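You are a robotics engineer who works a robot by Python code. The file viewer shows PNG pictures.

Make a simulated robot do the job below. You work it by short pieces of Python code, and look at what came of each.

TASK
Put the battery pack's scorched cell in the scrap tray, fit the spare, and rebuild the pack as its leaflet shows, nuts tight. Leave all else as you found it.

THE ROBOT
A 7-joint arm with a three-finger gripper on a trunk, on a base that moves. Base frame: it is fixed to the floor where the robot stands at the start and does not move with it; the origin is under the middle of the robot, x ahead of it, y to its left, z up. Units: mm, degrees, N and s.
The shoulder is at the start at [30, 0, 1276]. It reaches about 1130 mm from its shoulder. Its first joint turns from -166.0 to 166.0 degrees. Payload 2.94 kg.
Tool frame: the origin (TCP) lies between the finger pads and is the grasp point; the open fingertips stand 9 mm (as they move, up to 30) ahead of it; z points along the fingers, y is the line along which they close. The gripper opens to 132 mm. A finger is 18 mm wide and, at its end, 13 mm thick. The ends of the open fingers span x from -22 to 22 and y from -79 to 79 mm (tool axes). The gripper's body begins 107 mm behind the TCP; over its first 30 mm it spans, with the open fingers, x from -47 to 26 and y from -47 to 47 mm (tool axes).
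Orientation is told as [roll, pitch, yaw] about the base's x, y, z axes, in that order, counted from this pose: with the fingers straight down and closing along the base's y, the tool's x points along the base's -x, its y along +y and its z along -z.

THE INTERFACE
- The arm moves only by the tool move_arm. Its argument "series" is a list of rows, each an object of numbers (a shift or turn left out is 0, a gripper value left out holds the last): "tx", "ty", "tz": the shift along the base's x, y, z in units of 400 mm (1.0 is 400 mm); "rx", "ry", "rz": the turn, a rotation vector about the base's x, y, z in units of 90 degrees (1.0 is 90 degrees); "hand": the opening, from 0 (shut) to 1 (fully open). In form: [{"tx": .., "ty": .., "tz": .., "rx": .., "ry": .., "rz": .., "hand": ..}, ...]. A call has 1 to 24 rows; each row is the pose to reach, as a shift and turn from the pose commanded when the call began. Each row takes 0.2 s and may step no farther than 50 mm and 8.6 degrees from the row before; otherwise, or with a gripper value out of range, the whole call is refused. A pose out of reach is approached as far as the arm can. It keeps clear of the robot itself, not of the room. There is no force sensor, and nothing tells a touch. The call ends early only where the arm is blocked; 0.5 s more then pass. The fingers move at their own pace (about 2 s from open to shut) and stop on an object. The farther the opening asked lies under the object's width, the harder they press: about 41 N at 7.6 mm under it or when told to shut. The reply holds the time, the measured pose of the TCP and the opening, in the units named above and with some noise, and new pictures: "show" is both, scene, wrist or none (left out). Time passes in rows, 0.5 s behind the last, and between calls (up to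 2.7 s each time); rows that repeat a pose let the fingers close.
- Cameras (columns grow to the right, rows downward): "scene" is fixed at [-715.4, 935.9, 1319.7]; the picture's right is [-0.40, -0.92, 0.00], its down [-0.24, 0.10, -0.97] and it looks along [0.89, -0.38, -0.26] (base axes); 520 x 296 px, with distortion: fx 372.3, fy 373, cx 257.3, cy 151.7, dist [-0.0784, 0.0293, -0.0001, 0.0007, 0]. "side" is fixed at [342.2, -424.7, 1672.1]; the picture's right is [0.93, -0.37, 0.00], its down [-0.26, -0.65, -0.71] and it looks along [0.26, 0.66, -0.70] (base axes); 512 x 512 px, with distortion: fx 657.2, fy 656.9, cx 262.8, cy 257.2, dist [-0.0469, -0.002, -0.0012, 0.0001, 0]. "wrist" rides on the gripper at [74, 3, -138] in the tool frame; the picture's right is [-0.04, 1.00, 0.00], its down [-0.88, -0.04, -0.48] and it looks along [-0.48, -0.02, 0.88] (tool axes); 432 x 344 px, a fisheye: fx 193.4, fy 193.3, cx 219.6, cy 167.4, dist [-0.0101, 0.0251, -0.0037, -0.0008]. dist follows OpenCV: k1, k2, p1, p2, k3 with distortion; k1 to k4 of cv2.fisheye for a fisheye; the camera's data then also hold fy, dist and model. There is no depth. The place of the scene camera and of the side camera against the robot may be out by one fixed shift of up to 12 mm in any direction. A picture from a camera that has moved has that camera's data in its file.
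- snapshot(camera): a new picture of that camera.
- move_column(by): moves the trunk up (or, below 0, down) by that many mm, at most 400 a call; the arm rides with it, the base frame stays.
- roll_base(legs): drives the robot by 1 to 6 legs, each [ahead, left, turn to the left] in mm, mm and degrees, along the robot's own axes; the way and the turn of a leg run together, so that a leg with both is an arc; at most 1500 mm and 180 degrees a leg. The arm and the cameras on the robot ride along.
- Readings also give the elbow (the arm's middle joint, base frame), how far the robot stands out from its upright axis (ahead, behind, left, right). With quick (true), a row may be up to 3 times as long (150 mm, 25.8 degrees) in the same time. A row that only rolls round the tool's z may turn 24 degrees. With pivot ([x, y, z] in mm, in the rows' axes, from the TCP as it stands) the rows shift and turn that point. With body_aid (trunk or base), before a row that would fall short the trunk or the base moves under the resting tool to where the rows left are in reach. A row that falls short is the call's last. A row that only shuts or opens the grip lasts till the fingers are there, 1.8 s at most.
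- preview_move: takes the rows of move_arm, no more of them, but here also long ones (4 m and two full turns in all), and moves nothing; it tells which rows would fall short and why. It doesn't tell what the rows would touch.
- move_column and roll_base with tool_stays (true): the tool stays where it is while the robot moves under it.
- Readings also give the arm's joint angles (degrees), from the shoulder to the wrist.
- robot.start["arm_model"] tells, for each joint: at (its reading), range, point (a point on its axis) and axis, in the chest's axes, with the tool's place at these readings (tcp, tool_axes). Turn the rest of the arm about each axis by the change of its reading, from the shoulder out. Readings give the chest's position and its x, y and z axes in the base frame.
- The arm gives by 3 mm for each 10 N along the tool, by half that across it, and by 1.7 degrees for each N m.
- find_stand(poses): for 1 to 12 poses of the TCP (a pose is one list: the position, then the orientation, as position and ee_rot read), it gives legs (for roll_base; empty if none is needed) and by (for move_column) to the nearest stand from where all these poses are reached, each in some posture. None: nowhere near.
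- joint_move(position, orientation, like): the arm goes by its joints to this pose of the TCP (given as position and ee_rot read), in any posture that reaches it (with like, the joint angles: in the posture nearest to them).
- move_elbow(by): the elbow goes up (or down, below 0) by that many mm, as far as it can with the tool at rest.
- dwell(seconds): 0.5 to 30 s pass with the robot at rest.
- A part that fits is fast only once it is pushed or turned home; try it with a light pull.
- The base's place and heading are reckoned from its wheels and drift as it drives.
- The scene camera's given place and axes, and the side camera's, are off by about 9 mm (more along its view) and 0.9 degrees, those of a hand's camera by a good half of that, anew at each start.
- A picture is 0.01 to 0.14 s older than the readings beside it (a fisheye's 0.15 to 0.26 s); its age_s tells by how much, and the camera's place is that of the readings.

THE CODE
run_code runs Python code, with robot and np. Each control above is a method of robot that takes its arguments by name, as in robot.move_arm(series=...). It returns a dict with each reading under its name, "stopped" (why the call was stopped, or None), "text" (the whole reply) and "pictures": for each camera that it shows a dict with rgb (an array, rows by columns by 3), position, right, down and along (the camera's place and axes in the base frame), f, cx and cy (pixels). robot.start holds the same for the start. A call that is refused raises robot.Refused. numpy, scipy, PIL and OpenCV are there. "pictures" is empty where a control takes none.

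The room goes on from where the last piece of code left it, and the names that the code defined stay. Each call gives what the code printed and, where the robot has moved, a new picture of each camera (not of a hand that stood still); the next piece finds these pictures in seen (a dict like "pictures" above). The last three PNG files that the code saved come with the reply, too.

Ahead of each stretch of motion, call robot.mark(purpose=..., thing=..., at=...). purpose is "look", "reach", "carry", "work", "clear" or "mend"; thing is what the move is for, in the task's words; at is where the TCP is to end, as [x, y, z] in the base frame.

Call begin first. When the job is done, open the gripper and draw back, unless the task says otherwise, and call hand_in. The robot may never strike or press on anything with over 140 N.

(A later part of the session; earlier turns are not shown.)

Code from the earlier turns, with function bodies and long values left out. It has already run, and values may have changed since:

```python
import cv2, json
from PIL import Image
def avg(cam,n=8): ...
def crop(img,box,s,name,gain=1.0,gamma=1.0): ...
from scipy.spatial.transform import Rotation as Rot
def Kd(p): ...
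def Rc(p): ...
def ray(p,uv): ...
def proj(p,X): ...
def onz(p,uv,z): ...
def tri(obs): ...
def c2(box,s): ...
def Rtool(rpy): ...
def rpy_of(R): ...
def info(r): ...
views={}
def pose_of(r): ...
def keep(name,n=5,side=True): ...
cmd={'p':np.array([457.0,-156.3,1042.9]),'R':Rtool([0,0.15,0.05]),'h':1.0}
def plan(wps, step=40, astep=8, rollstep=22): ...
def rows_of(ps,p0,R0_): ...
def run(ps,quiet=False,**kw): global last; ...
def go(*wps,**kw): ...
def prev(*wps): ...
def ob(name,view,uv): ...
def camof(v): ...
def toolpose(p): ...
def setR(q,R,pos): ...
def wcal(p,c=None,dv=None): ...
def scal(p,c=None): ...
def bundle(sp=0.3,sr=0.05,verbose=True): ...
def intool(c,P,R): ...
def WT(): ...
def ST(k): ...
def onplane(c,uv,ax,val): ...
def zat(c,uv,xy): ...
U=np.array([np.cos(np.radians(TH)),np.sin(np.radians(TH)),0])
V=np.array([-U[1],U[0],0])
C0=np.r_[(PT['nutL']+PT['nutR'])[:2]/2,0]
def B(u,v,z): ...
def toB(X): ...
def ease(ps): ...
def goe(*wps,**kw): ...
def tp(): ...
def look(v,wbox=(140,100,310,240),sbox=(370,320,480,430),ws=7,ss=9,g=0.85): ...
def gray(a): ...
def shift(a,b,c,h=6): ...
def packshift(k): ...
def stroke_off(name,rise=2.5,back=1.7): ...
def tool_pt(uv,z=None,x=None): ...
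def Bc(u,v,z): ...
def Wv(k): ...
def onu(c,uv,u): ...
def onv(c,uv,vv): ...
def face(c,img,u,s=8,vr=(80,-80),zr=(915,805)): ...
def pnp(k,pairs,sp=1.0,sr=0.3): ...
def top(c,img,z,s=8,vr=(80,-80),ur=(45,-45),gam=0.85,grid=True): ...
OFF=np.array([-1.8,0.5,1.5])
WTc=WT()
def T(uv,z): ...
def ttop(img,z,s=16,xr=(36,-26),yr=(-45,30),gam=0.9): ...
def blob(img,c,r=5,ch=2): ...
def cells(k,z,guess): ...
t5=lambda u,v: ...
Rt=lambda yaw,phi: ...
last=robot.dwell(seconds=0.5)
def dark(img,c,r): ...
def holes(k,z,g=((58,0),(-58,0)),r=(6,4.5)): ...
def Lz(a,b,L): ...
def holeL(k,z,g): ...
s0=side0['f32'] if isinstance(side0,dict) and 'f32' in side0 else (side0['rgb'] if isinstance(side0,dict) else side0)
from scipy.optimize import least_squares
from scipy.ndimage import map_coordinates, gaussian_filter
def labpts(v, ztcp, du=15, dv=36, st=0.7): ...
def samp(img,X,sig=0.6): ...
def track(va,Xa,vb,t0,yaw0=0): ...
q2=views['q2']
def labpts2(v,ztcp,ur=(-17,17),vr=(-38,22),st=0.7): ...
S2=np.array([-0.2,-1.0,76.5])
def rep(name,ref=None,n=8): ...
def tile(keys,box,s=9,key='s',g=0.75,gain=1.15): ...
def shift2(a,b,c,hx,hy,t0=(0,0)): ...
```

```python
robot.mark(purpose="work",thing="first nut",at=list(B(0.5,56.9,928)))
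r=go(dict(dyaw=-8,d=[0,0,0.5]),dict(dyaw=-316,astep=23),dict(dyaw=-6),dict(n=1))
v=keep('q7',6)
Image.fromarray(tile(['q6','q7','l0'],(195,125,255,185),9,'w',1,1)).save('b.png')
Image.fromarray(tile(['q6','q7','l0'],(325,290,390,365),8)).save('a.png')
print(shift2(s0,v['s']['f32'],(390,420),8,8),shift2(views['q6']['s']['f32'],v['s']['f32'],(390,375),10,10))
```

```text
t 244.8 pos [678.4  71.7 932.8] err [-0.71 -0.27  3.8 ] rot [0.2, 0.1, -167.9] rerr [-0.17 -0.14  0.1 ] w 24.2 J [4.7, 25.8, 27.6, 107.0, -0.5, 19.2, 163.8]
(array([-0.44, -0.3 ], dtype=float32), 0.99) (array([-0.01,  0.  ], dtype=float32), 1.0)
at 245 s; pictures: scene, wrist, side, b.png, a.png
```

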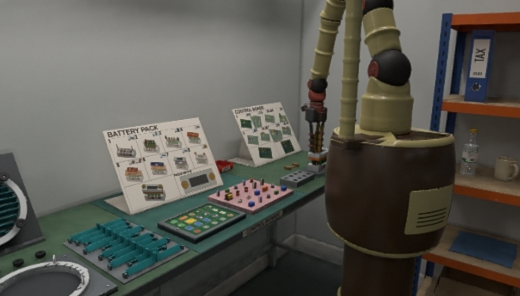

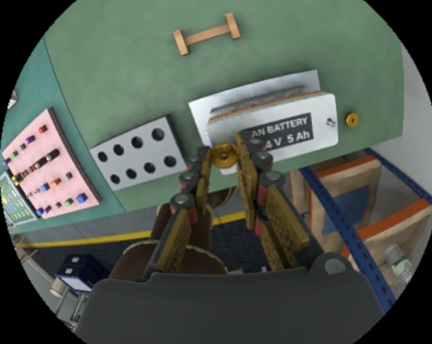

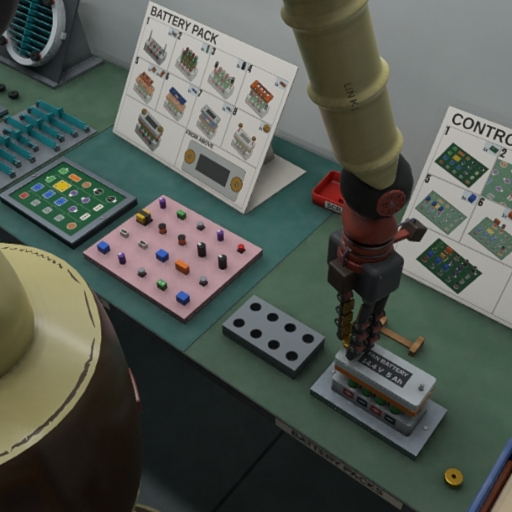

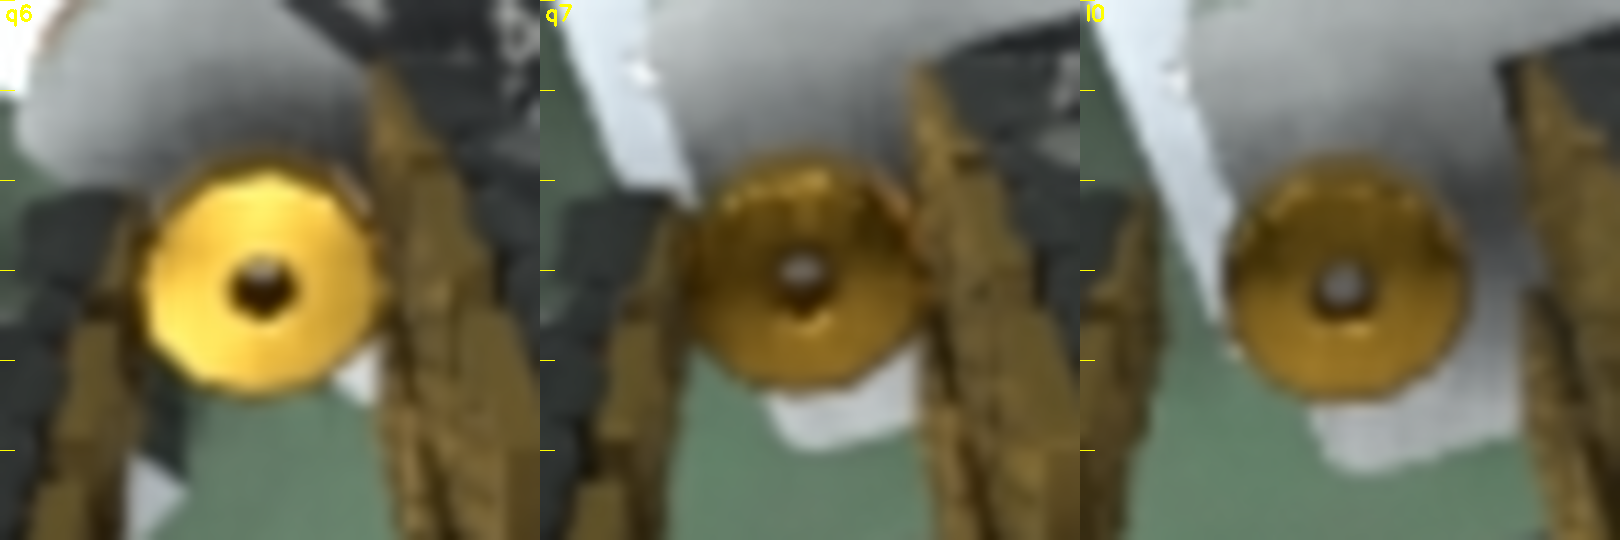

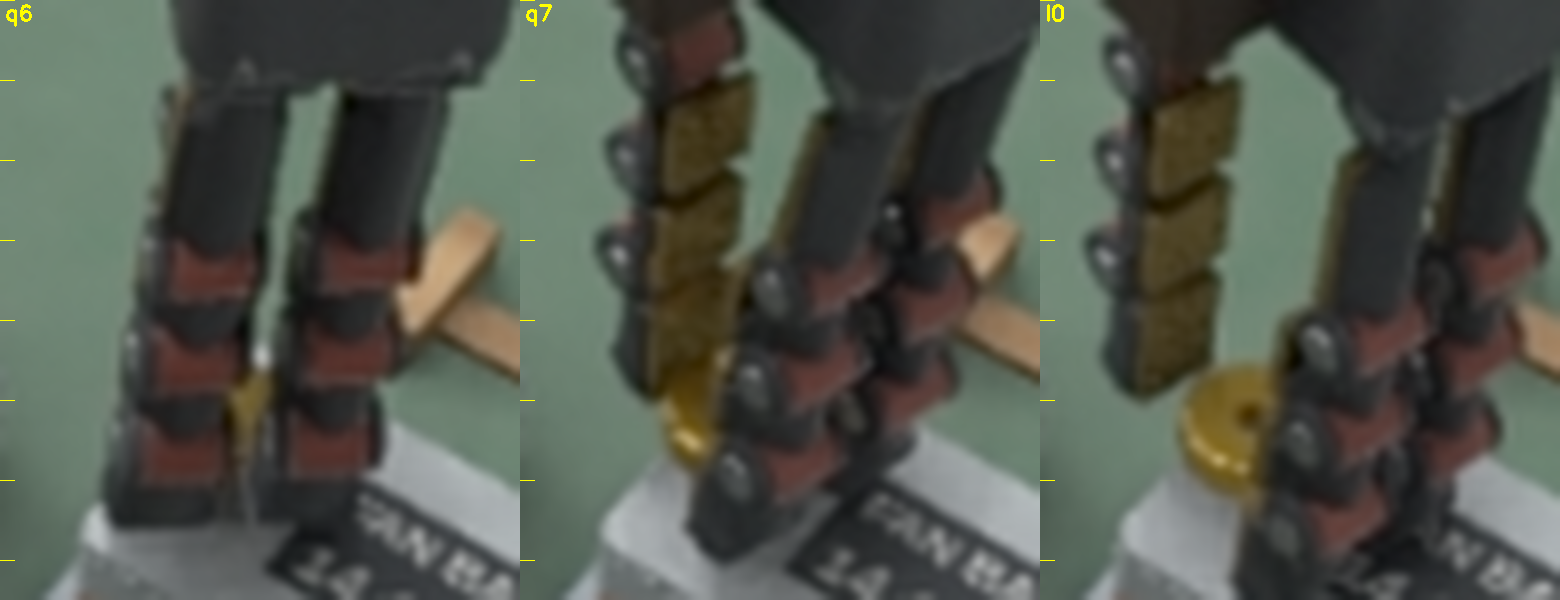

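```python
def back(a=330,d=(0,0,0)):
    return go(dict(w=34,d=list(d)),dict(dyaw=a-8,astep=23),dict(dyaw=8),quiet=True)
def fwd(a=330,dz=-0.75):
    return go(dict(w=15),dict(dyaw=-8,d=[0,0,dz]),dict(dyaw=-(a-14),astep=23),dict(dyaw=-6))
back();v=keep('q8o',4);print('open nut',T(dark(v['w']['f32'],(224,157.5),4.5),18.5),last['position'])
fwd();keep('q8',4)
back();v=keep('q9o',4);print('open nut',T(dark(v['w']['f32'],(224,157.5),4.5),18.5),last['position'])
fwd();v=keep('q9',4)
Image.fromarray(tile(['q6','q8o','q9o'],(195,125,255,185),9,'w',1,1)).save('b.png')
Image.fromarray(tile(['q7','q8','q9'],(195,125,255,185),9,'w',0.8,1)).save('c.png')
Image.fromarray(tile(['q7','q8','q9'],(325,290,390,365),8)).save('a.png')
print(shift2(s0,v['s']['f32'],(390,420),8,8),shift2(views['q6']['s']['f32'],v['s']['f32'],(390,375),10,10))
```

```text
open nut [0.93 0.37] [676.0, 71.6, 930.7]
t 253.2 pos [676.9  71.4 927.9] err [-2.21 -0.57 -0.35] rot [-0.1, -0.2, -168.0] rerr [ 0.06  0.22 -0.  ] w 24.4 J [4.8, 23.2, 33.3, 103.3, -0.2, 20.2, 163.4]
open nut [0.12 0.96] [675.9, 72.7, 929.6]
t 262.1 pos [676.9  71.8 927.5] err [-2.21 -0.17  0.  ] rot [0.1, -0.3, -167.9] rerr [-0.16  0.27  0.1 ] w 24.4 J [4.7, 20.8, 37.4, 100.6, -0.4, 21.1, 163.7]
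(array([-0.4 , -0.42], dtype=float32), 0.98) (array([ 0.1 , -0.16], dtype=float32), 0.99)
at 262 s; pictures: scene, wrist, side, b.png, c.png, a.png
```

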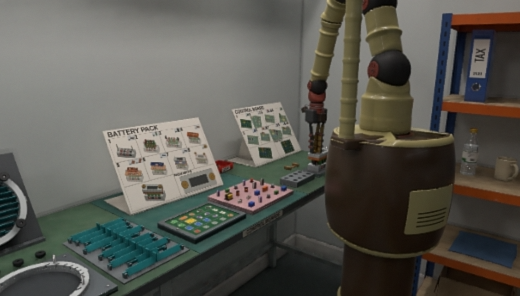

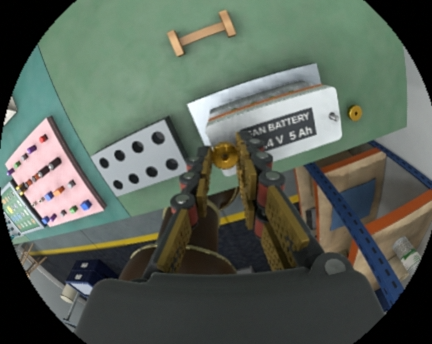

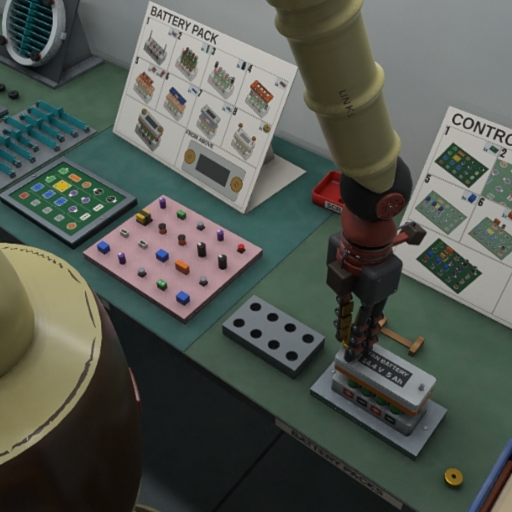

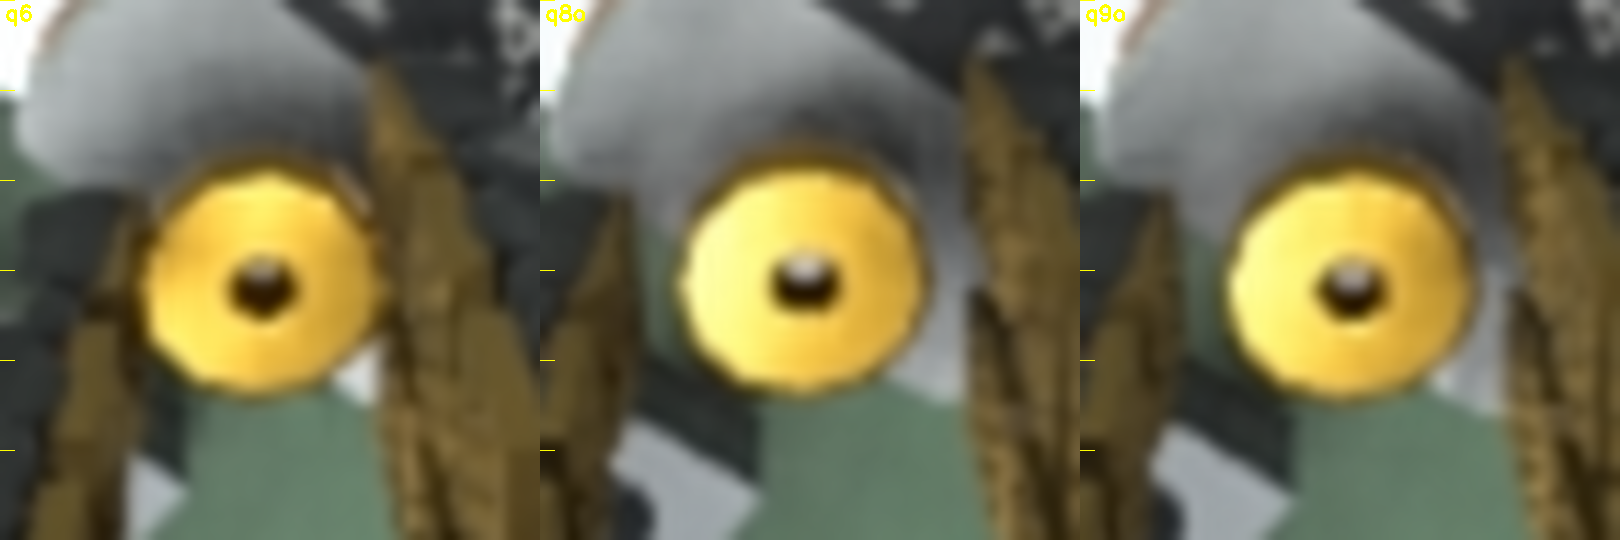

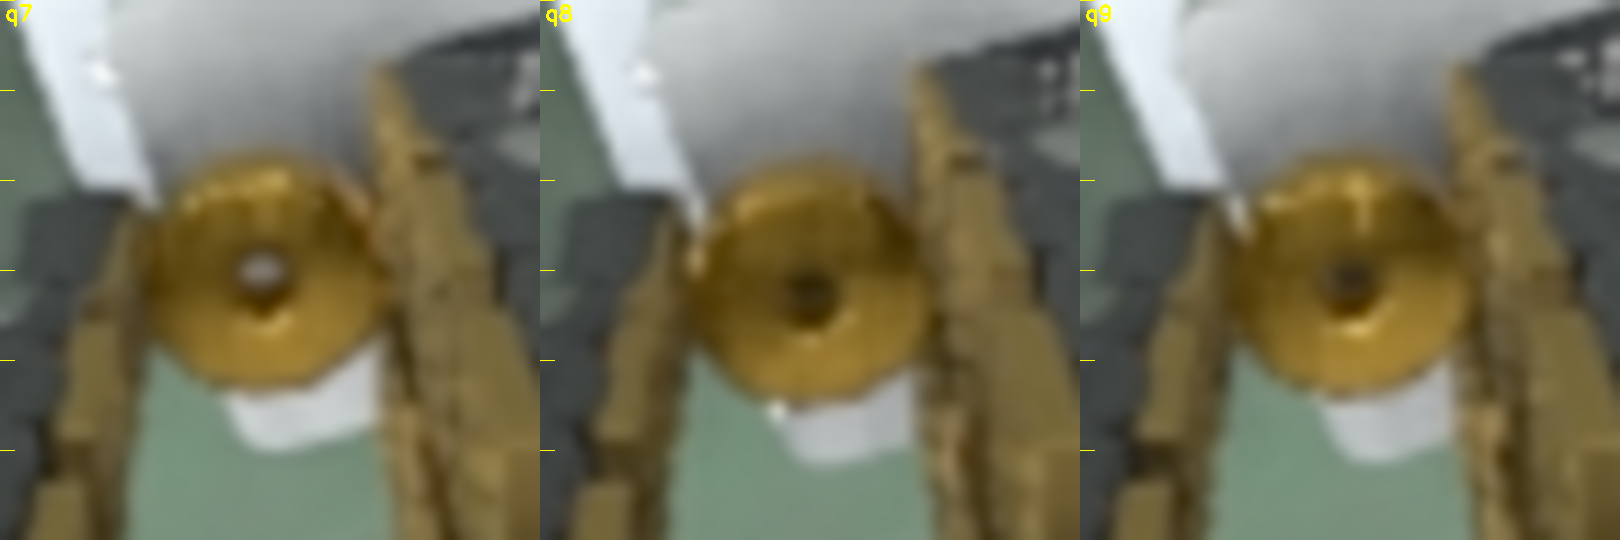

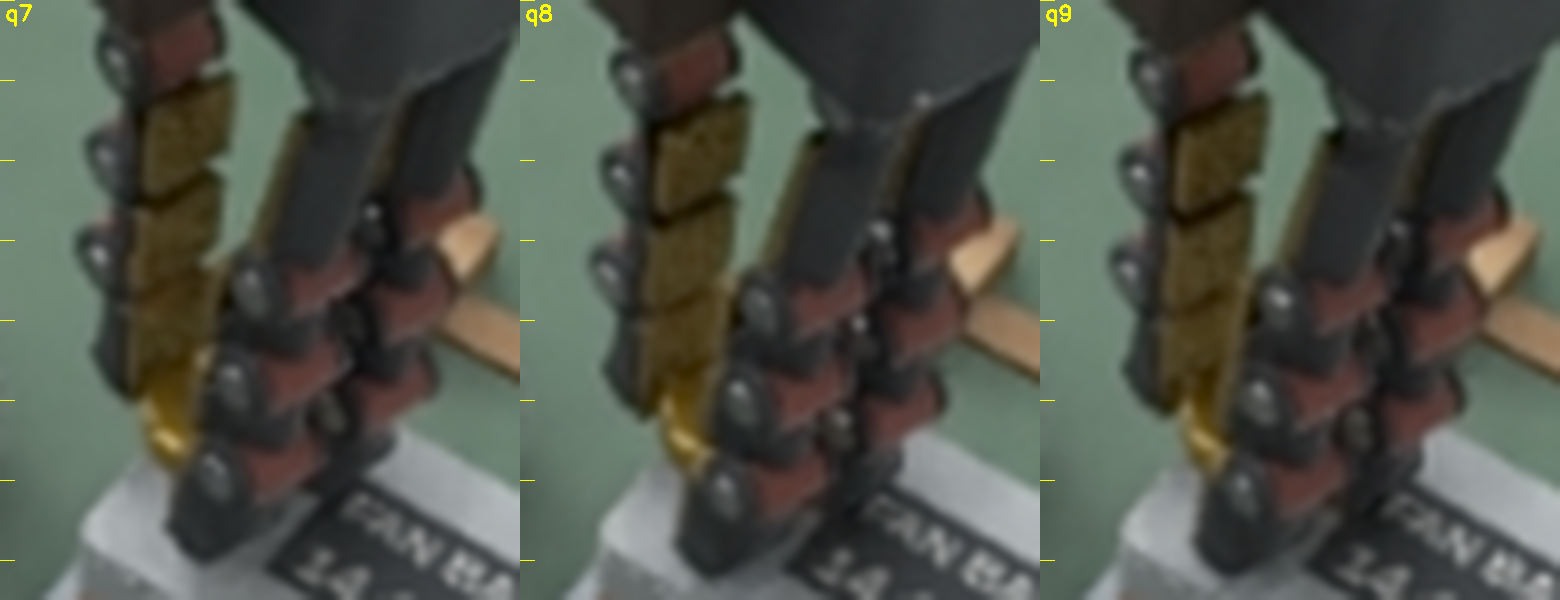

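```python
def Rof(v): return Rtool(v['r']['ee_rot'])
def trackW(va,za,vb,zb,ur=(-17,17),vr=(-38,20)):
    # world-aligned tracking: pose of TCP of vb, given TCP of va (nominal) ; rotation from readings
    Pa=np.r_[(va['cmdP']+OFF)[:2],za];Ra=Rof(va);Rb=Rof(vb)
    uu,vv=np.meshgrid(np.arange(*ur,0.7),np.arange(*vr,0.7))
    X=C0+uu.reshape(-1,1)*U+(vv.reshape(-1,1)-1)*V;X[:,2]=895.3
    x=np.r_[(vb['cmdP']+OFF)[:2],zb,0.]
    for sig in(2.0,0.7):
        g=gaussian_filter(vb['w']['f32'].mean(2),sig);Ia=samp(va['w']['f32'],(X-Pa)@Ra,sig*0.8);Ia=(Ia-Ia.mean())/Ia.std()
        def f(x):
            q=proj(WTc,(X-x[:3])@(Rot.from_rotvec([0,0,np.radians(x[3])]).as_matrix()@Rb))
            I=map_coordinates(g,[q[:,1],q[:,0]],order=1,mode='nearest');return (I-I.mean())/I.std()-Ia
        x0=x.copy();r=least_squares(lambda d:f(x0+d),np.zeros(4),loss='soft_l1',f_scale=0.3,diff_step=None,jac='3-point');x=x0+r.x
    return x[:3],Rot.from_rotvec([0,0,np.radians(x[3])]).as_matrix()@Rb,np.sqrt(np.mean(r.fun**2))
def nutrim(img,c0=(224,157.3),z=19):
    # centre of the knurled disc from its yellow outline
    o=ttop(img,z,6,(22,-22),(-22,22),1.0).astype(np.float32)
    return o
def holec(img,z=19):
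    xs=np.arange(-6,6.01,0.1);best=None
    a=np.radians(np.arange(0,360,10));g=gaussian_filter(img[...,0]-img[...,2],0.5)
    def ring(c,r):
        X=np.stack([c[0]+r*np.cos(a),c[1]+r*np.sin(a),np.full_like(a,z)],1);q=proj(WTc,X);return map_coordinates(g,[q[:,1],q[:,0]],order=3,mode='nearest',prefilter=False)
    from scipy.optimize import minimize
    r=minimize(lambda c:-(ring(c,4.2)-ring(c,1.9)).mean(),[0,0],method='Nelder-Mead',options=dict(initial_simplex=np.array([[0,0],[1,0],[0,1.]]),xatol=0.02))
    return np.r_[r.x,z]
SW=np.r_[(q2['cmdP']+OFF)[:2],982.2]+Rof(q2)@S2
cam_t=np.array(WTc['position'])
def nutz(k,SW=SW,ref=None,**kw):
    v=views[k];P,R,e=trackW(q2,982.2,v,v['r']['position'][2],**kw)
    h=holec(v['w']['f32']);o=P+R@cam_t;d=R@(h-cam_t)
    t=((SW-o)[:2]@d[:2])/(d[:2]@d[:2]);Q=o+t*d
    print(k,'yaw',v['r']['ee_rot'][2],'P',np.round(P,1),round(e,2),'hole',np.round(h[:2],2),'nut z',round(Q[2],1),'miss',np.round((Q-SW)[:2],2))
for k in ['l0','l1','l2','l3','l4','l5','q5b','q6','q7','q8o','q8','q9o','q9']: nutz(k)
```

```text
l0 yaw -165.9 P [677.8  70.5 926.8] 0.47 hole [ 0.8  -0.01] nut z 906.6 miss [-0.03  0.12]
l1 yaw 162.0 P [678.5  71.  927.5] 0.19 hole [0.29 0.31] nut z 907.4 miss [0.1  0.26]
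l2 yaw 162.0 P [677.8  71.4 927.5] 0.18 hole [0.62 0.34] nut z 908.4 miss [0.13 0.33]
l3 yaw 162.3 P [678.1  71.5 929.2] 0.18 hole [0.69 0.61] nut z 909.5 miss [0.14 0.38]
l4 yaw 162.1 P [678.8  71.1 929.9] 0.17 hole [-0.5   0.46] nut z 910.8 miss [0.15 0.45]
l5 yaw 162.0 P [678.4  71.1 934.5] 0.16 hole [ 0.22 -0.04] nut z 914.7 miss [0.21 0.66]
q5b yaw 162.1 P [678.5  71.1 938.5] 0.14 hole [ 0.88 -0.04] nut z 917.4 miss [0.22 0.68]
q6 yaw 162.1 P [678.3  70.4 933.2] 0.16 hole [ 1.19 -0.03] nut z 911.2 miss [-0.01 -0.03]
q7 yaw -167.9 P [678.   70.3 932.2] 0.27 hole [2.29 0.12] nut z 908.2 miss [ 0.11 -0.37]
q8o yaw 162.2 P [676.8  71.3 929.8] 0.18 hole [1.84 0.42] nut z 910.1 miss [-0.08 -0.19]
q8 yaw -168.0 P [677.4  70.8 927.3] 0.28 hole [-0.13  0.71] nut z 909.8 miss [ 0.06 -0.23]
q9o yaw 162.1 P [677.5  71.6 928.4] 0.19 hole [0.9  0.93] nut z 909.6 miss [-0.02 -0.04]
q9 yaw -167.9 P [677.1  70.8 927.1] 0.21 hole [1.41 0.69] nut z 907.2 miss [ 0.06 -0.24]
at 262 s; pictures: none, as the robot has not moved
```

```python
back(d=(0.5,-0.5,1.2));v=keep('q10o',4);nutz('q10o')
fwd(dz=-0.9);v=keep('q10',4);nutz('q10')
print(shift2(s0,v['s']['f32'],(390,420),8,8),shift2(views['q6']['s']['f32'],v['s']['f32'],(390,375),10,10))
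```

```text
q10o yaw 162.2 P [678.3  71.3 929.1] 0.19 hole [0.81 0.97] nut z 908.6 miss [-0.04 -0.1 ]
t 270.2 pos [677.4  71.6 928.6] err [-2.21  0.13  0.8 ] rot [0.0, -0.2, -167.9] rerr [-0.04  0.2   0.1 ] w 23.9 J [4.9, 20.3, 38.4, 99.8, 0.0, 21.4, 163.2]
q10 yaw -167.9 P [678.3  70.1 927.9] 0.32 hole [ 0.72 -0.34] nut z 907.2 miss [ 0.02 -0.06]
(array([-0.41, -0.29], dtype=float32), 0.99) (array([-0.02, -0.03], dtype=float32), 1.0)
at 270 s; pictures: scene, wrist, side
```

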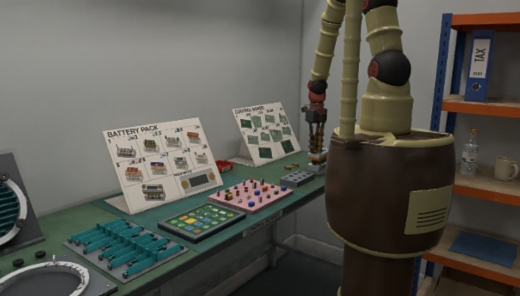

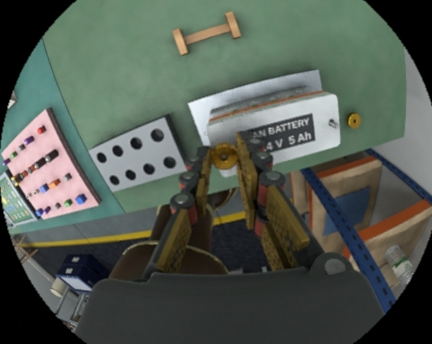

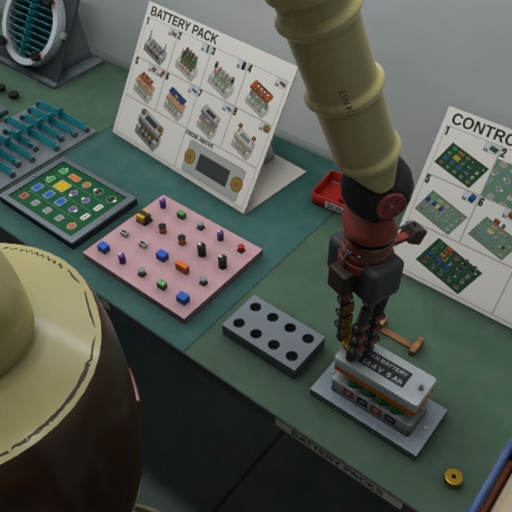

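```python
back(d=(0,-0.2,0.6));v=keep('q11o',4);nutz('q11o')
def yawerr(r):
    P,R=pose_of(r);return np.degrees(Rot.from_matrix(R@cmd['R'].T).as_rotvec())
r=go(dict(w=15),dict(dyaw=-8,d=[0,0,-0.7]),dict(dyaw=-36),quiet=True)
tot=44;print(tot,yawerr(r),r['width'],r['position'])
while tot<325 and yawerr(r)[2]<0.4:
    a=min(44,330-tot);r=go(dict(dyaw=-a),quiet=True);tot+=a;print(tot,yawerr(r),r['width'],r['position'])
v=keep('q11',4)
print(shift2(s0,v['s']['f32'],(390,420),8,8),shift2(views['q6']['s']['f32'],v['s']['f32'],(390,375),10,10))
Image.fromarray(tile(['q11o','q11','l0'],(195,125,255,185),9,'w',0.9,1)).save('c.png')
crop(v['s']['f32'],(290,280,480,450),6,'b.png',1.15,0.75)
```

```text
q11o yaw 162.3 P [677.8  71.5 928. ] 0.19 hole [1.49 1.06] nut z 907.1 miss [-0.07 -0.25]
44 [0.13 0.18 0.  ] 24.4 [678.3, 72.1, 929.1]
88 [0.15 0.16 0.2 ] 24.4 [678.7, 71.0, 929.4]
132 [-0.05  0.09 -0.1 ] 24.0 [677.5, 70.4, 928.4]
176 [-0.12  0.34  0.7 ] 24.0 [677.0, 71.6, 928.6]
(array([-0.5 , -0.08], dtype=float32), 0.99) (array([-0.03,  0.19], dtype=float32), 0.99)
at 279 s; pictures: scene, wrist, side, c.png, b.png
```

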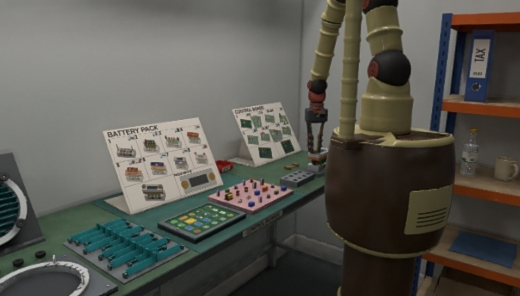

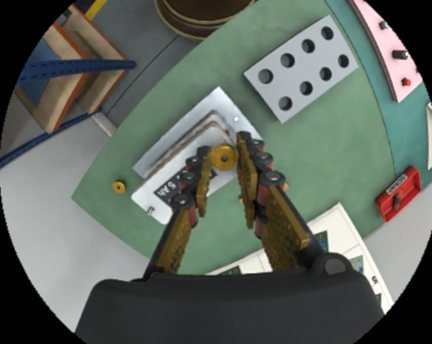

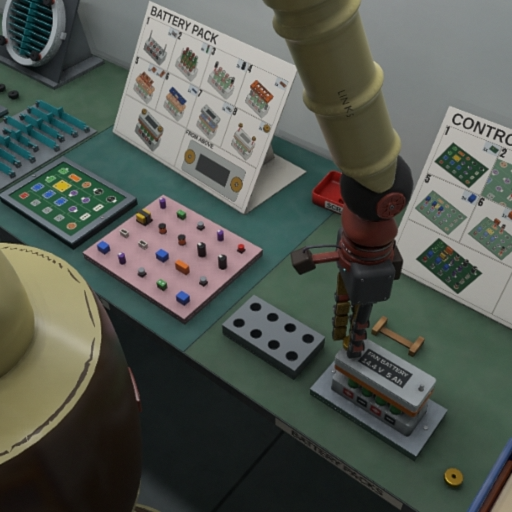

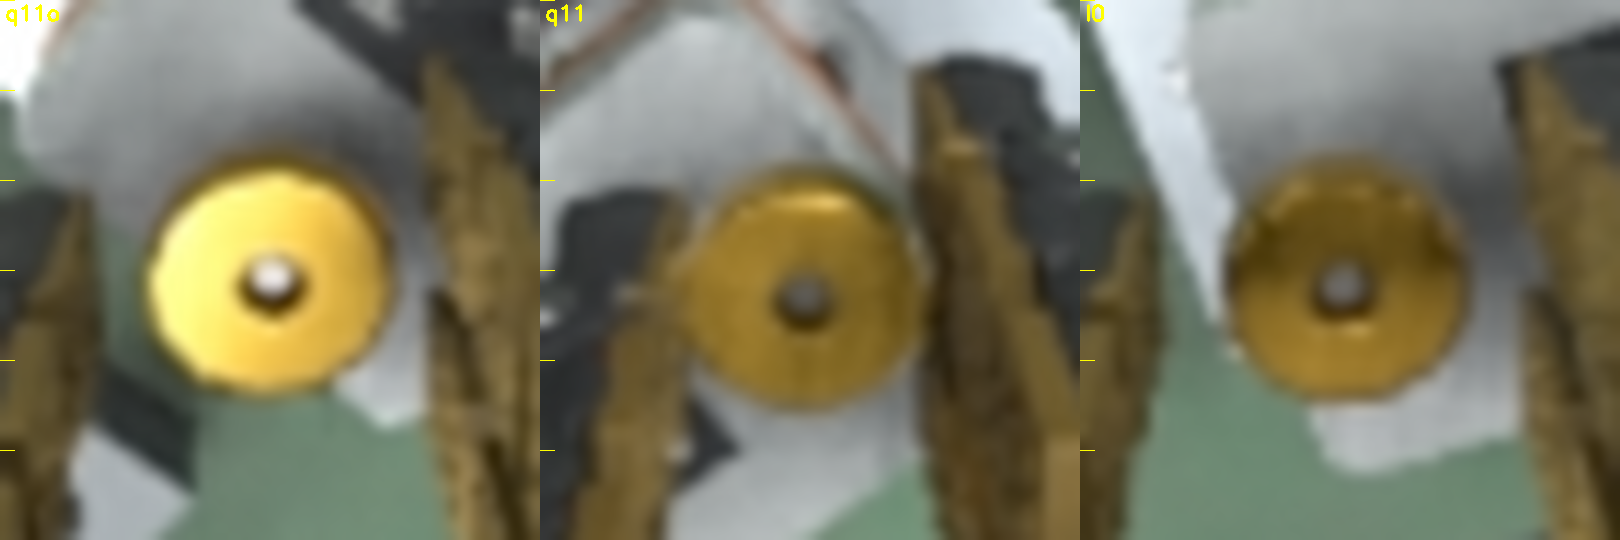

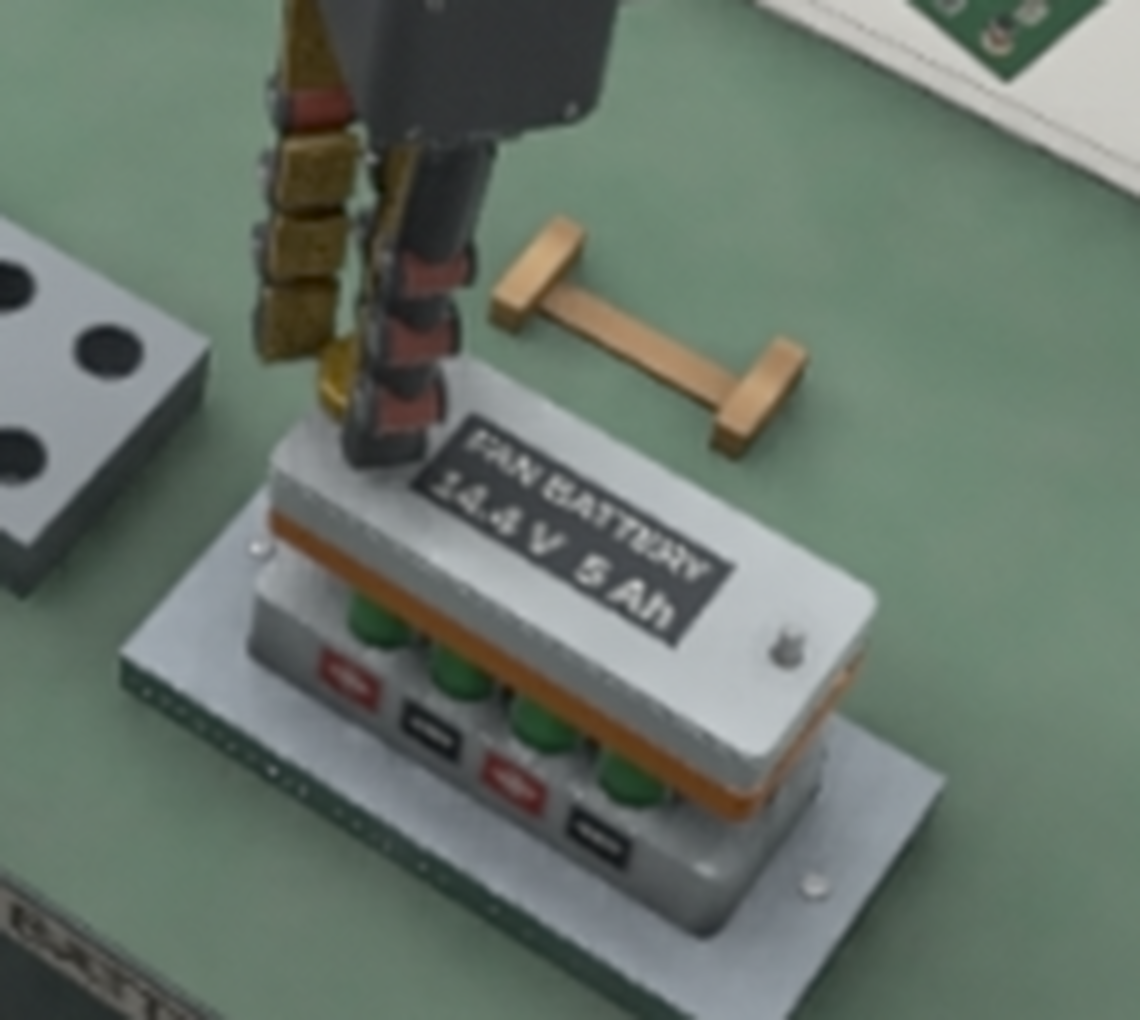

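```python
for i in range(2):
    r=go(dict(dyaw=-10),quiet=True);tot+=10;print(tot,yawerr(r),r['width'],r['position'],r['joint angles'])
    v=keep('q12_%d'%i,10)
    print(shift2(s0,v['s']['f32'],(390,420),8,8),shift2(views['q11']['s']['f32'],v['s']['f32'],(395,378),10,10))
    if yawerr(r)[2]>1.8: break
def polar(k,z=19,r0=9,r1=16):
    v=views[k];img=v['w']['f32'];h=holec(img,z)
    a=np.radians(np.arange(0,360,0.25));rr=np.arange(r1,r0,-0.04);A,Rr=np.meshgrid(a,rr)
    R=Rof(v);d=np.stack([np.cos(A)*Rr,np.sin(A)*Rr,0*A],-1)@R
    X=d+h;X[...,2]=z;q=proj(WTc,X.reshape(-1,3)).reshape(*A.shape,2).astype(np.float32)
    o=np.clip(cv2.remap(img.astype(np.float32),q[...,0],q[...,1],cv2.INTER_CUBIC),0,255).astype(np.uint8).copy();cv2.putText(o,k,(5,20),0,0.7,(255,255,0),2);return o
def wtop(k,z=19,s=16,g=0.8):
    v=views[k];img=v['w']['f32'];h=holec(img,z);xs=np.arange(-17,17,1/s);XX,YY=np.meshgrid(xs,-xs)
    X=np.stack([XX,YY,0*XX],-1)@Rof(v)+h;X[...,2]=z;q=proj(WTc,X.reshape(-1,3)).reshape(*XX.shape,2).astype(np.float32)
    o=(255*(np.clip(cv2.remap(img.astype(np.float32),q[...,0],q[...,1],cv2.INTER_CUBIC),0,255)/255)**g).astype(np.uint8).copy();cv2.putText(o,k,(5,20),0,0.7,(255,255,0),2);return o
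Image.fromarray(np.hstack([wtop(k) for k in ['q11','q12_0','q12_1'] if k in views])).save('a.png')
```

```text
186 [0.03 0.31 1.  ] 24.0 [677.0, 71.8, 928.6] [4.9, 19.4, 39.8, 99.0, 0.1, 21.9, 18.1]
(array([-0.47, -0.08], dtype=float32), 0.99) (array([0.02, 0.01], dtype=float32), 1.0)
196 [-0.14  0.33  1.2 ] 24.4 [676.9, 72.3, 928.8] [4.8, 19.4, 39.8, 98.9, -0.3, 21.9, 28.3]
(array([-0.49, -0.09], dtype=float32), 0.99) (array([-0.01,  0.04], dtype=float32), 1.0)
at 281 s; pictures: scene, wrist, side, a.png
```

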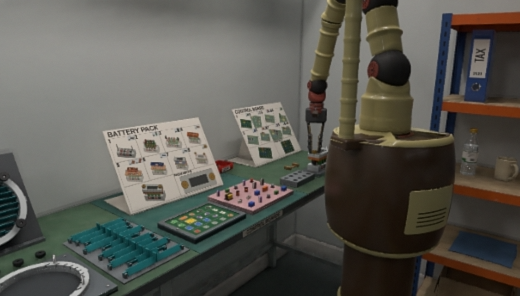

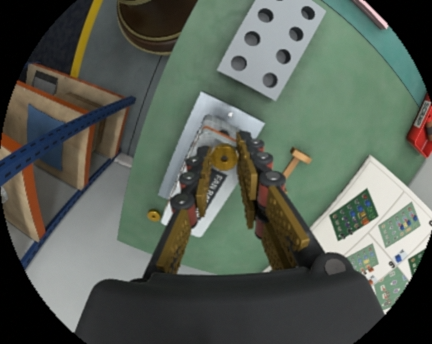

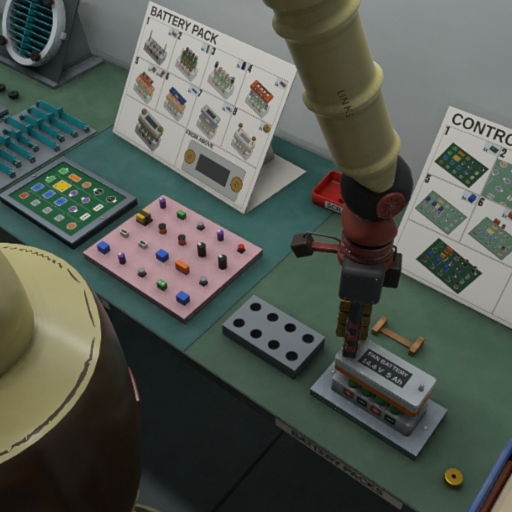

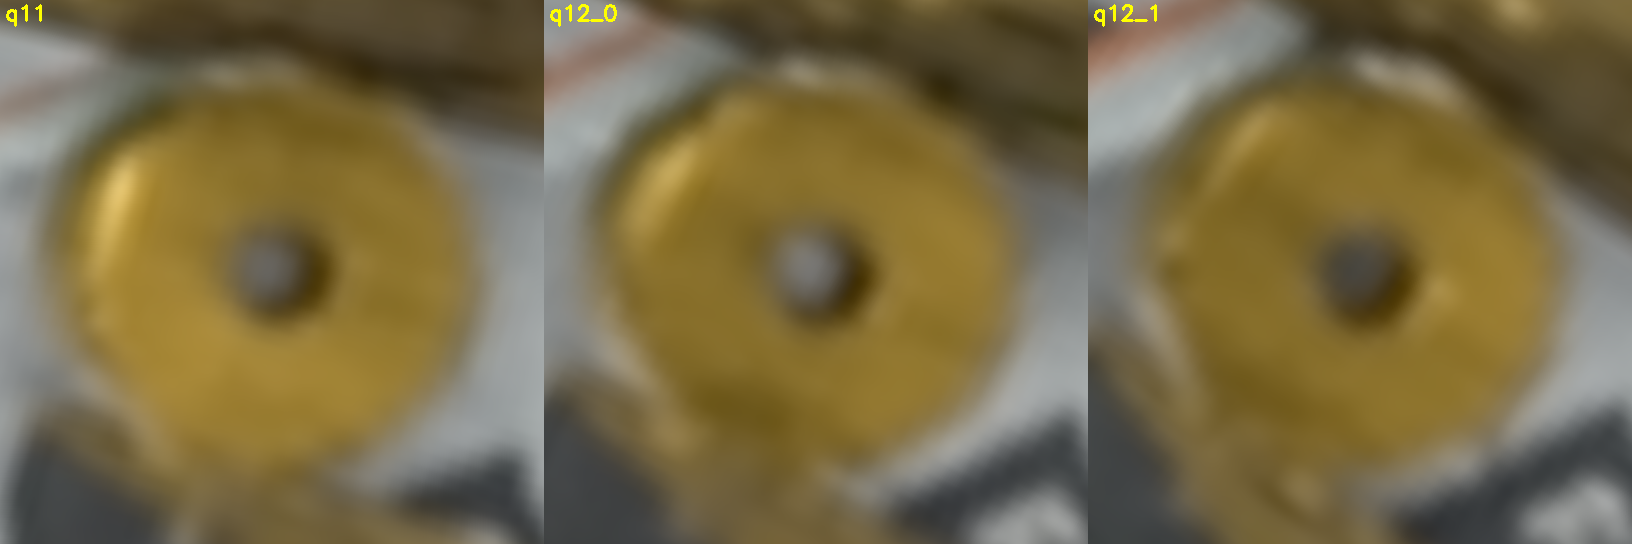

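```python
prev=1.2
for i in range(2,5):
    r=go(dict(dyaw=-10),quiet=True);tot+=10;e=yawerr(r)[2];print(tot,yawerr(r),r['width'],r['position'],r['joint angles'])
    v=keep('q12_%d'%i,10)
    print(shift2(s0,v['s']['f32'],(390,420),8,8),shift2(views['q11']['s']['f32'],v['s']['f32'],(395,378),10,10))
    if e>2.0 or e<prev+0.05: break
    prev=e
Image.fromarray(np.hstack([wtop(k,s=12) for k in ['q12_1','q12_2','q12_3','q12_4'] if k in views])).save('a.png')
```

```text
206 [-0.21  0.07  0.7 ] 24.4 [678.4, 70.2, 929.6] [4.8, 19.3, 39.9, 98.9, -0.5, 21.6, 39.0]
(array([-0.46, -0.07], dtype=float32), 0.99) (array([-0.01,  0.03], dtype=float32), 1.0)
at 281 s; pictures: scene, wrist, side, a.png
```

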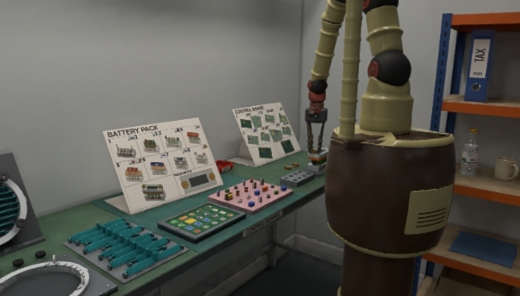

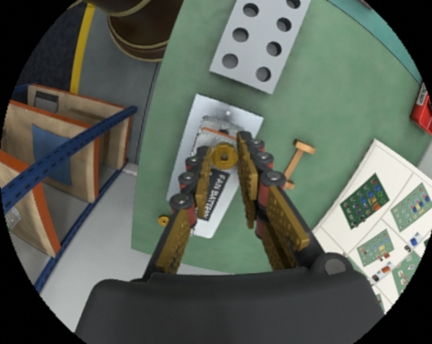

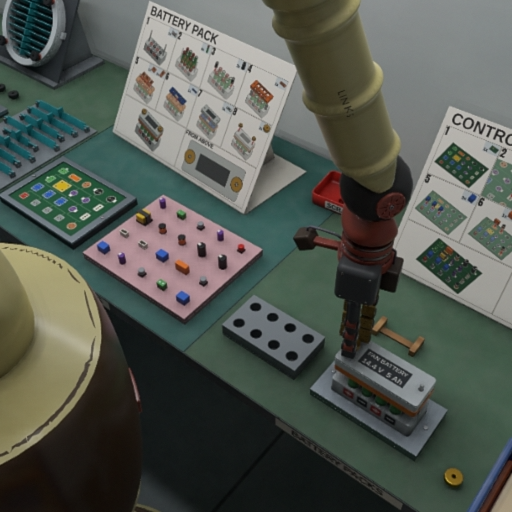

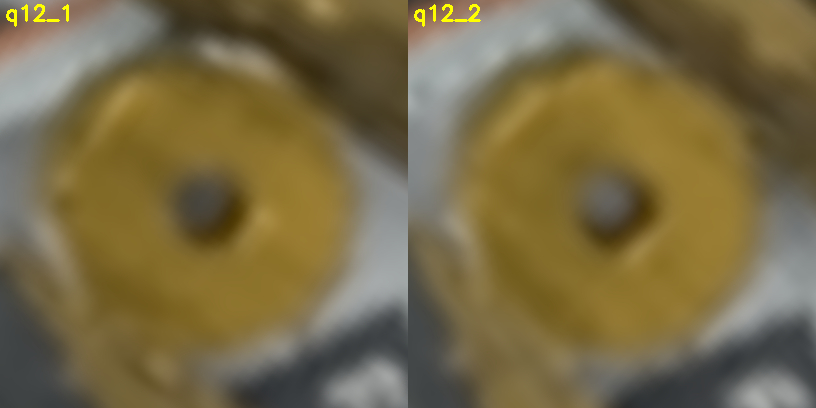

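```python
def rimphase(k,z=None,show=False):
    v=views[k];img=v['w']['f32'];z=z or (v['r']['position'][2]-909.3)
    h=holec(img,z);R=Rof(v)
    a=np.radians(np.arange(0,360,2.));rr=np.arange(10.5,15.5,0.05);A,Rr=np.meshgrid(a,rr)
    d=np.stack([np.cos(A)*Rr,np.sin(A)*Rr,0*A],-1)@R
    X=d+h;X[...,2]=z+1;q=proj(WTc,X.reshape(-1,3))
    g=gaussian_filter(img.mean(2),0.3)
    I=map_coordinates(g,[q[:,1],q[:,0]],order=3).reshape(A.shape)
    s=(img[...,0]-img[...,2])/(img.sum(2)+30);Sx=map_coordinates(s,[q[:,1],q[:,0]],order=3).reshape(A.shape)
    out=[]
    for M in (I,Sx):
        prof=M[(rr>11.6)&(rr<13.6)].mean(0);hp=prof-gaussian_filter(prof,6,mode='wrap')
        hp=np.clip(hp,-2*np.median(abs(hp)),2*np.median(abs(hp)))
        out.append([(n,round(float(np.degrees(np.angle((hp*np.exp(1j*n*a)).sum()))/n%(360/n)),1),round(float(abs((hp*np.exp(1j*n*a)).sum())/np.abs(hp).sum()),2)) for n in (12,)])
    print(k,v['r']['ee_rot'][2],out)
for k in ['q3','q6','q7','q8o','q8','q9o','q9','q10o','q10','q11o','q11','q12_0','q12_1','q12_2']: rimphase(k,20.5 if k=='q3' else None)
Image.fromarray(np.vstack([np.hstack([wtop(k,s=12,g=0.7) for k in ks]) for ks in (['q11','q12_0'],['q12_1','q12_2'])])).save('a.png')
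```

```text
q3 162.1 [[(12, 4.3, 0.4)], [(12, 20.3, 0.16)]]
q6 162.1 [[(12, 4.8, 0.42)], [(12, 20.3, 0.23)]]
q7 -167.9 [[(12, 0.1, 0.2)], [(12, 10.0, 0.16)]]
q8o 162.2 [[(12, 12.7, 0.29)], [(12, 8.4, 0.09)]]
q8 -168.0 [[(12, 18.5, 0.21)], [(12, 4.5, 0.14)]]
q9o 162.1 [[(12, 7.7, 0.37)], [(12, 26.8, 0.07)]]
q9 -167.9 [[(12, 15.4, 0.04)], [(12, 2.1, 0.08)]]
q10o 162.2 [[(12, 7.1, 0.35)], [(12, 24.6, 0.11)]]
q10 -167.9 [[(12, 27.9, 0.18)], [(12, 9.9, 0.3)]]
q11o 162.3 [[(12, 8.6, 0.46)], [(12, 24.9, 0.25)]]
q11 -13.3 [[(12, 29.7, 0.11)], [(12, 29.3, 0.08)]]
q12_0 -23.0 [[(12, 28.3, 0.18)], [(12, 17.3, 0.19)]]
q12_1 -32.8 [[(12, 19.9, 0.19)], [(12, 9.0, 0.21)]]
q12_2 -43.3 [[(12, 3.5, 0.16)], [(12, 6.8, 0.18)]]
at 281 s; pictures: a.png
```

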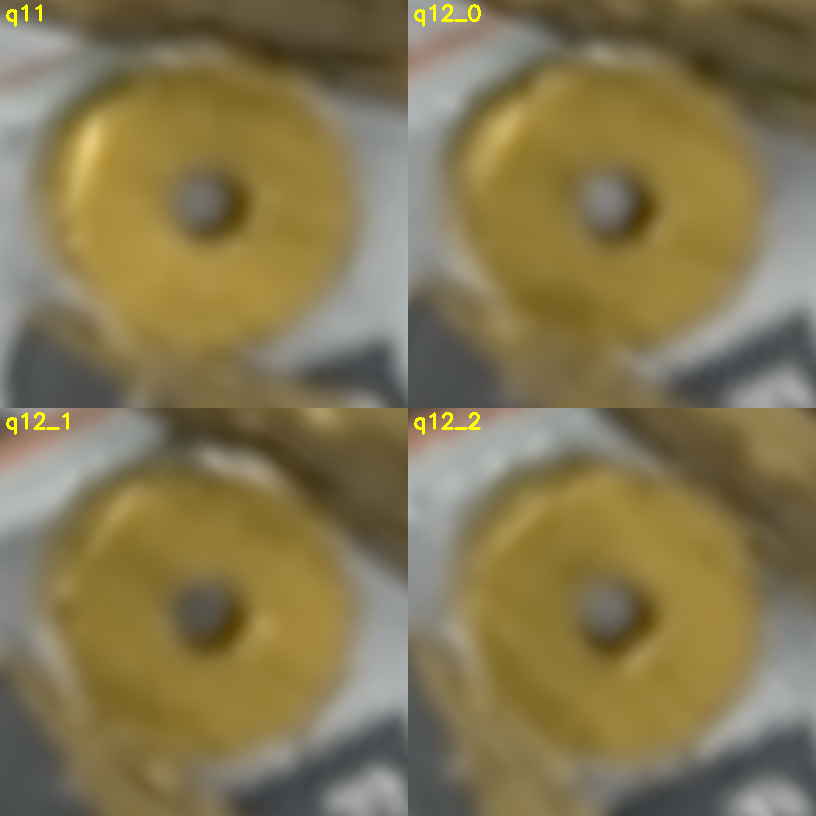

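```python
for i in range(3,6):
    r=go(dict(dyaw=-10),quiet=True);tot+=10;e=yawerr(r)[2];print(tot,yawerr(r),r['width'],r['position'],r['joint angles'])
    v=keep('q12_%d'%i,10)
    print(shift2(s0,v['s']['f32'],(390,420),8,8),shift2(views['q11']['s']['f32'],v['s']['f32'],(395,378),10,10))
    if e>2.0: break
for k in ['q12_3','q12_4','q12_5']: rimphase(k)
Image.fromarray(np.vstack([np.hstack([wtop(k,s=12,g=0.7) for k in ks]) for ks in (['q11','q12_0','q12_1'],['q12_2','q12_3','q12_4'])])).save('a.png')
Image.fromarray(tile(['q12_2','q12_3','q12_4','q12_5',s0],(335,322,370,360),10)).save('b.png')
```

```text
216 [-0.28  0.04  0.5 ] 23.7 [676.3, 70.6, 929.4] [4.8, 19.3, 39.9, 98.9, -0.8, 21.7, 49.5]
(array([-0.49, -0.09], dtype=float32), 0.99) (array([-0.02,  0.05], dtype=float32), 1.0)
226 [-0.13  0.05  0.4 ] 23.7 [676.9, 71.9, 928.7] [4.9, 19.3, 39.9, 98.9, -0.2, 21.7, 58.9]
(array([-0.49, -0.05], dtype=float32), 0.99) (array([-0.04,  0.09], dtype=float32), 1.0)
236 [-0.08  0.29  0.8 ] 23.7 [679.1, 71.7, 928.5] [4.8, 19.2, 40.0, 98.9, 0.0, 21.7, 68.4]
(array([-0.46, -0.03], dtype=float32), 0.99) (array([-0.06,  0.11], dtype=float32), 1.0)
q12_3 -53.5 [[(12, 13.8, 0.25)], [(12, 2.4, 0.21)]]
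q12_4 -63.6 [[(12, 26.9, 0.16)], [(12, 9.1, 0.22)]]
q12_5 -73.2 [[(12, 16.4, 0.22)], [(12, 3.9, 0.25)]]
at 283 s; pictures: scene, wrist, side, a.png, b.png
```

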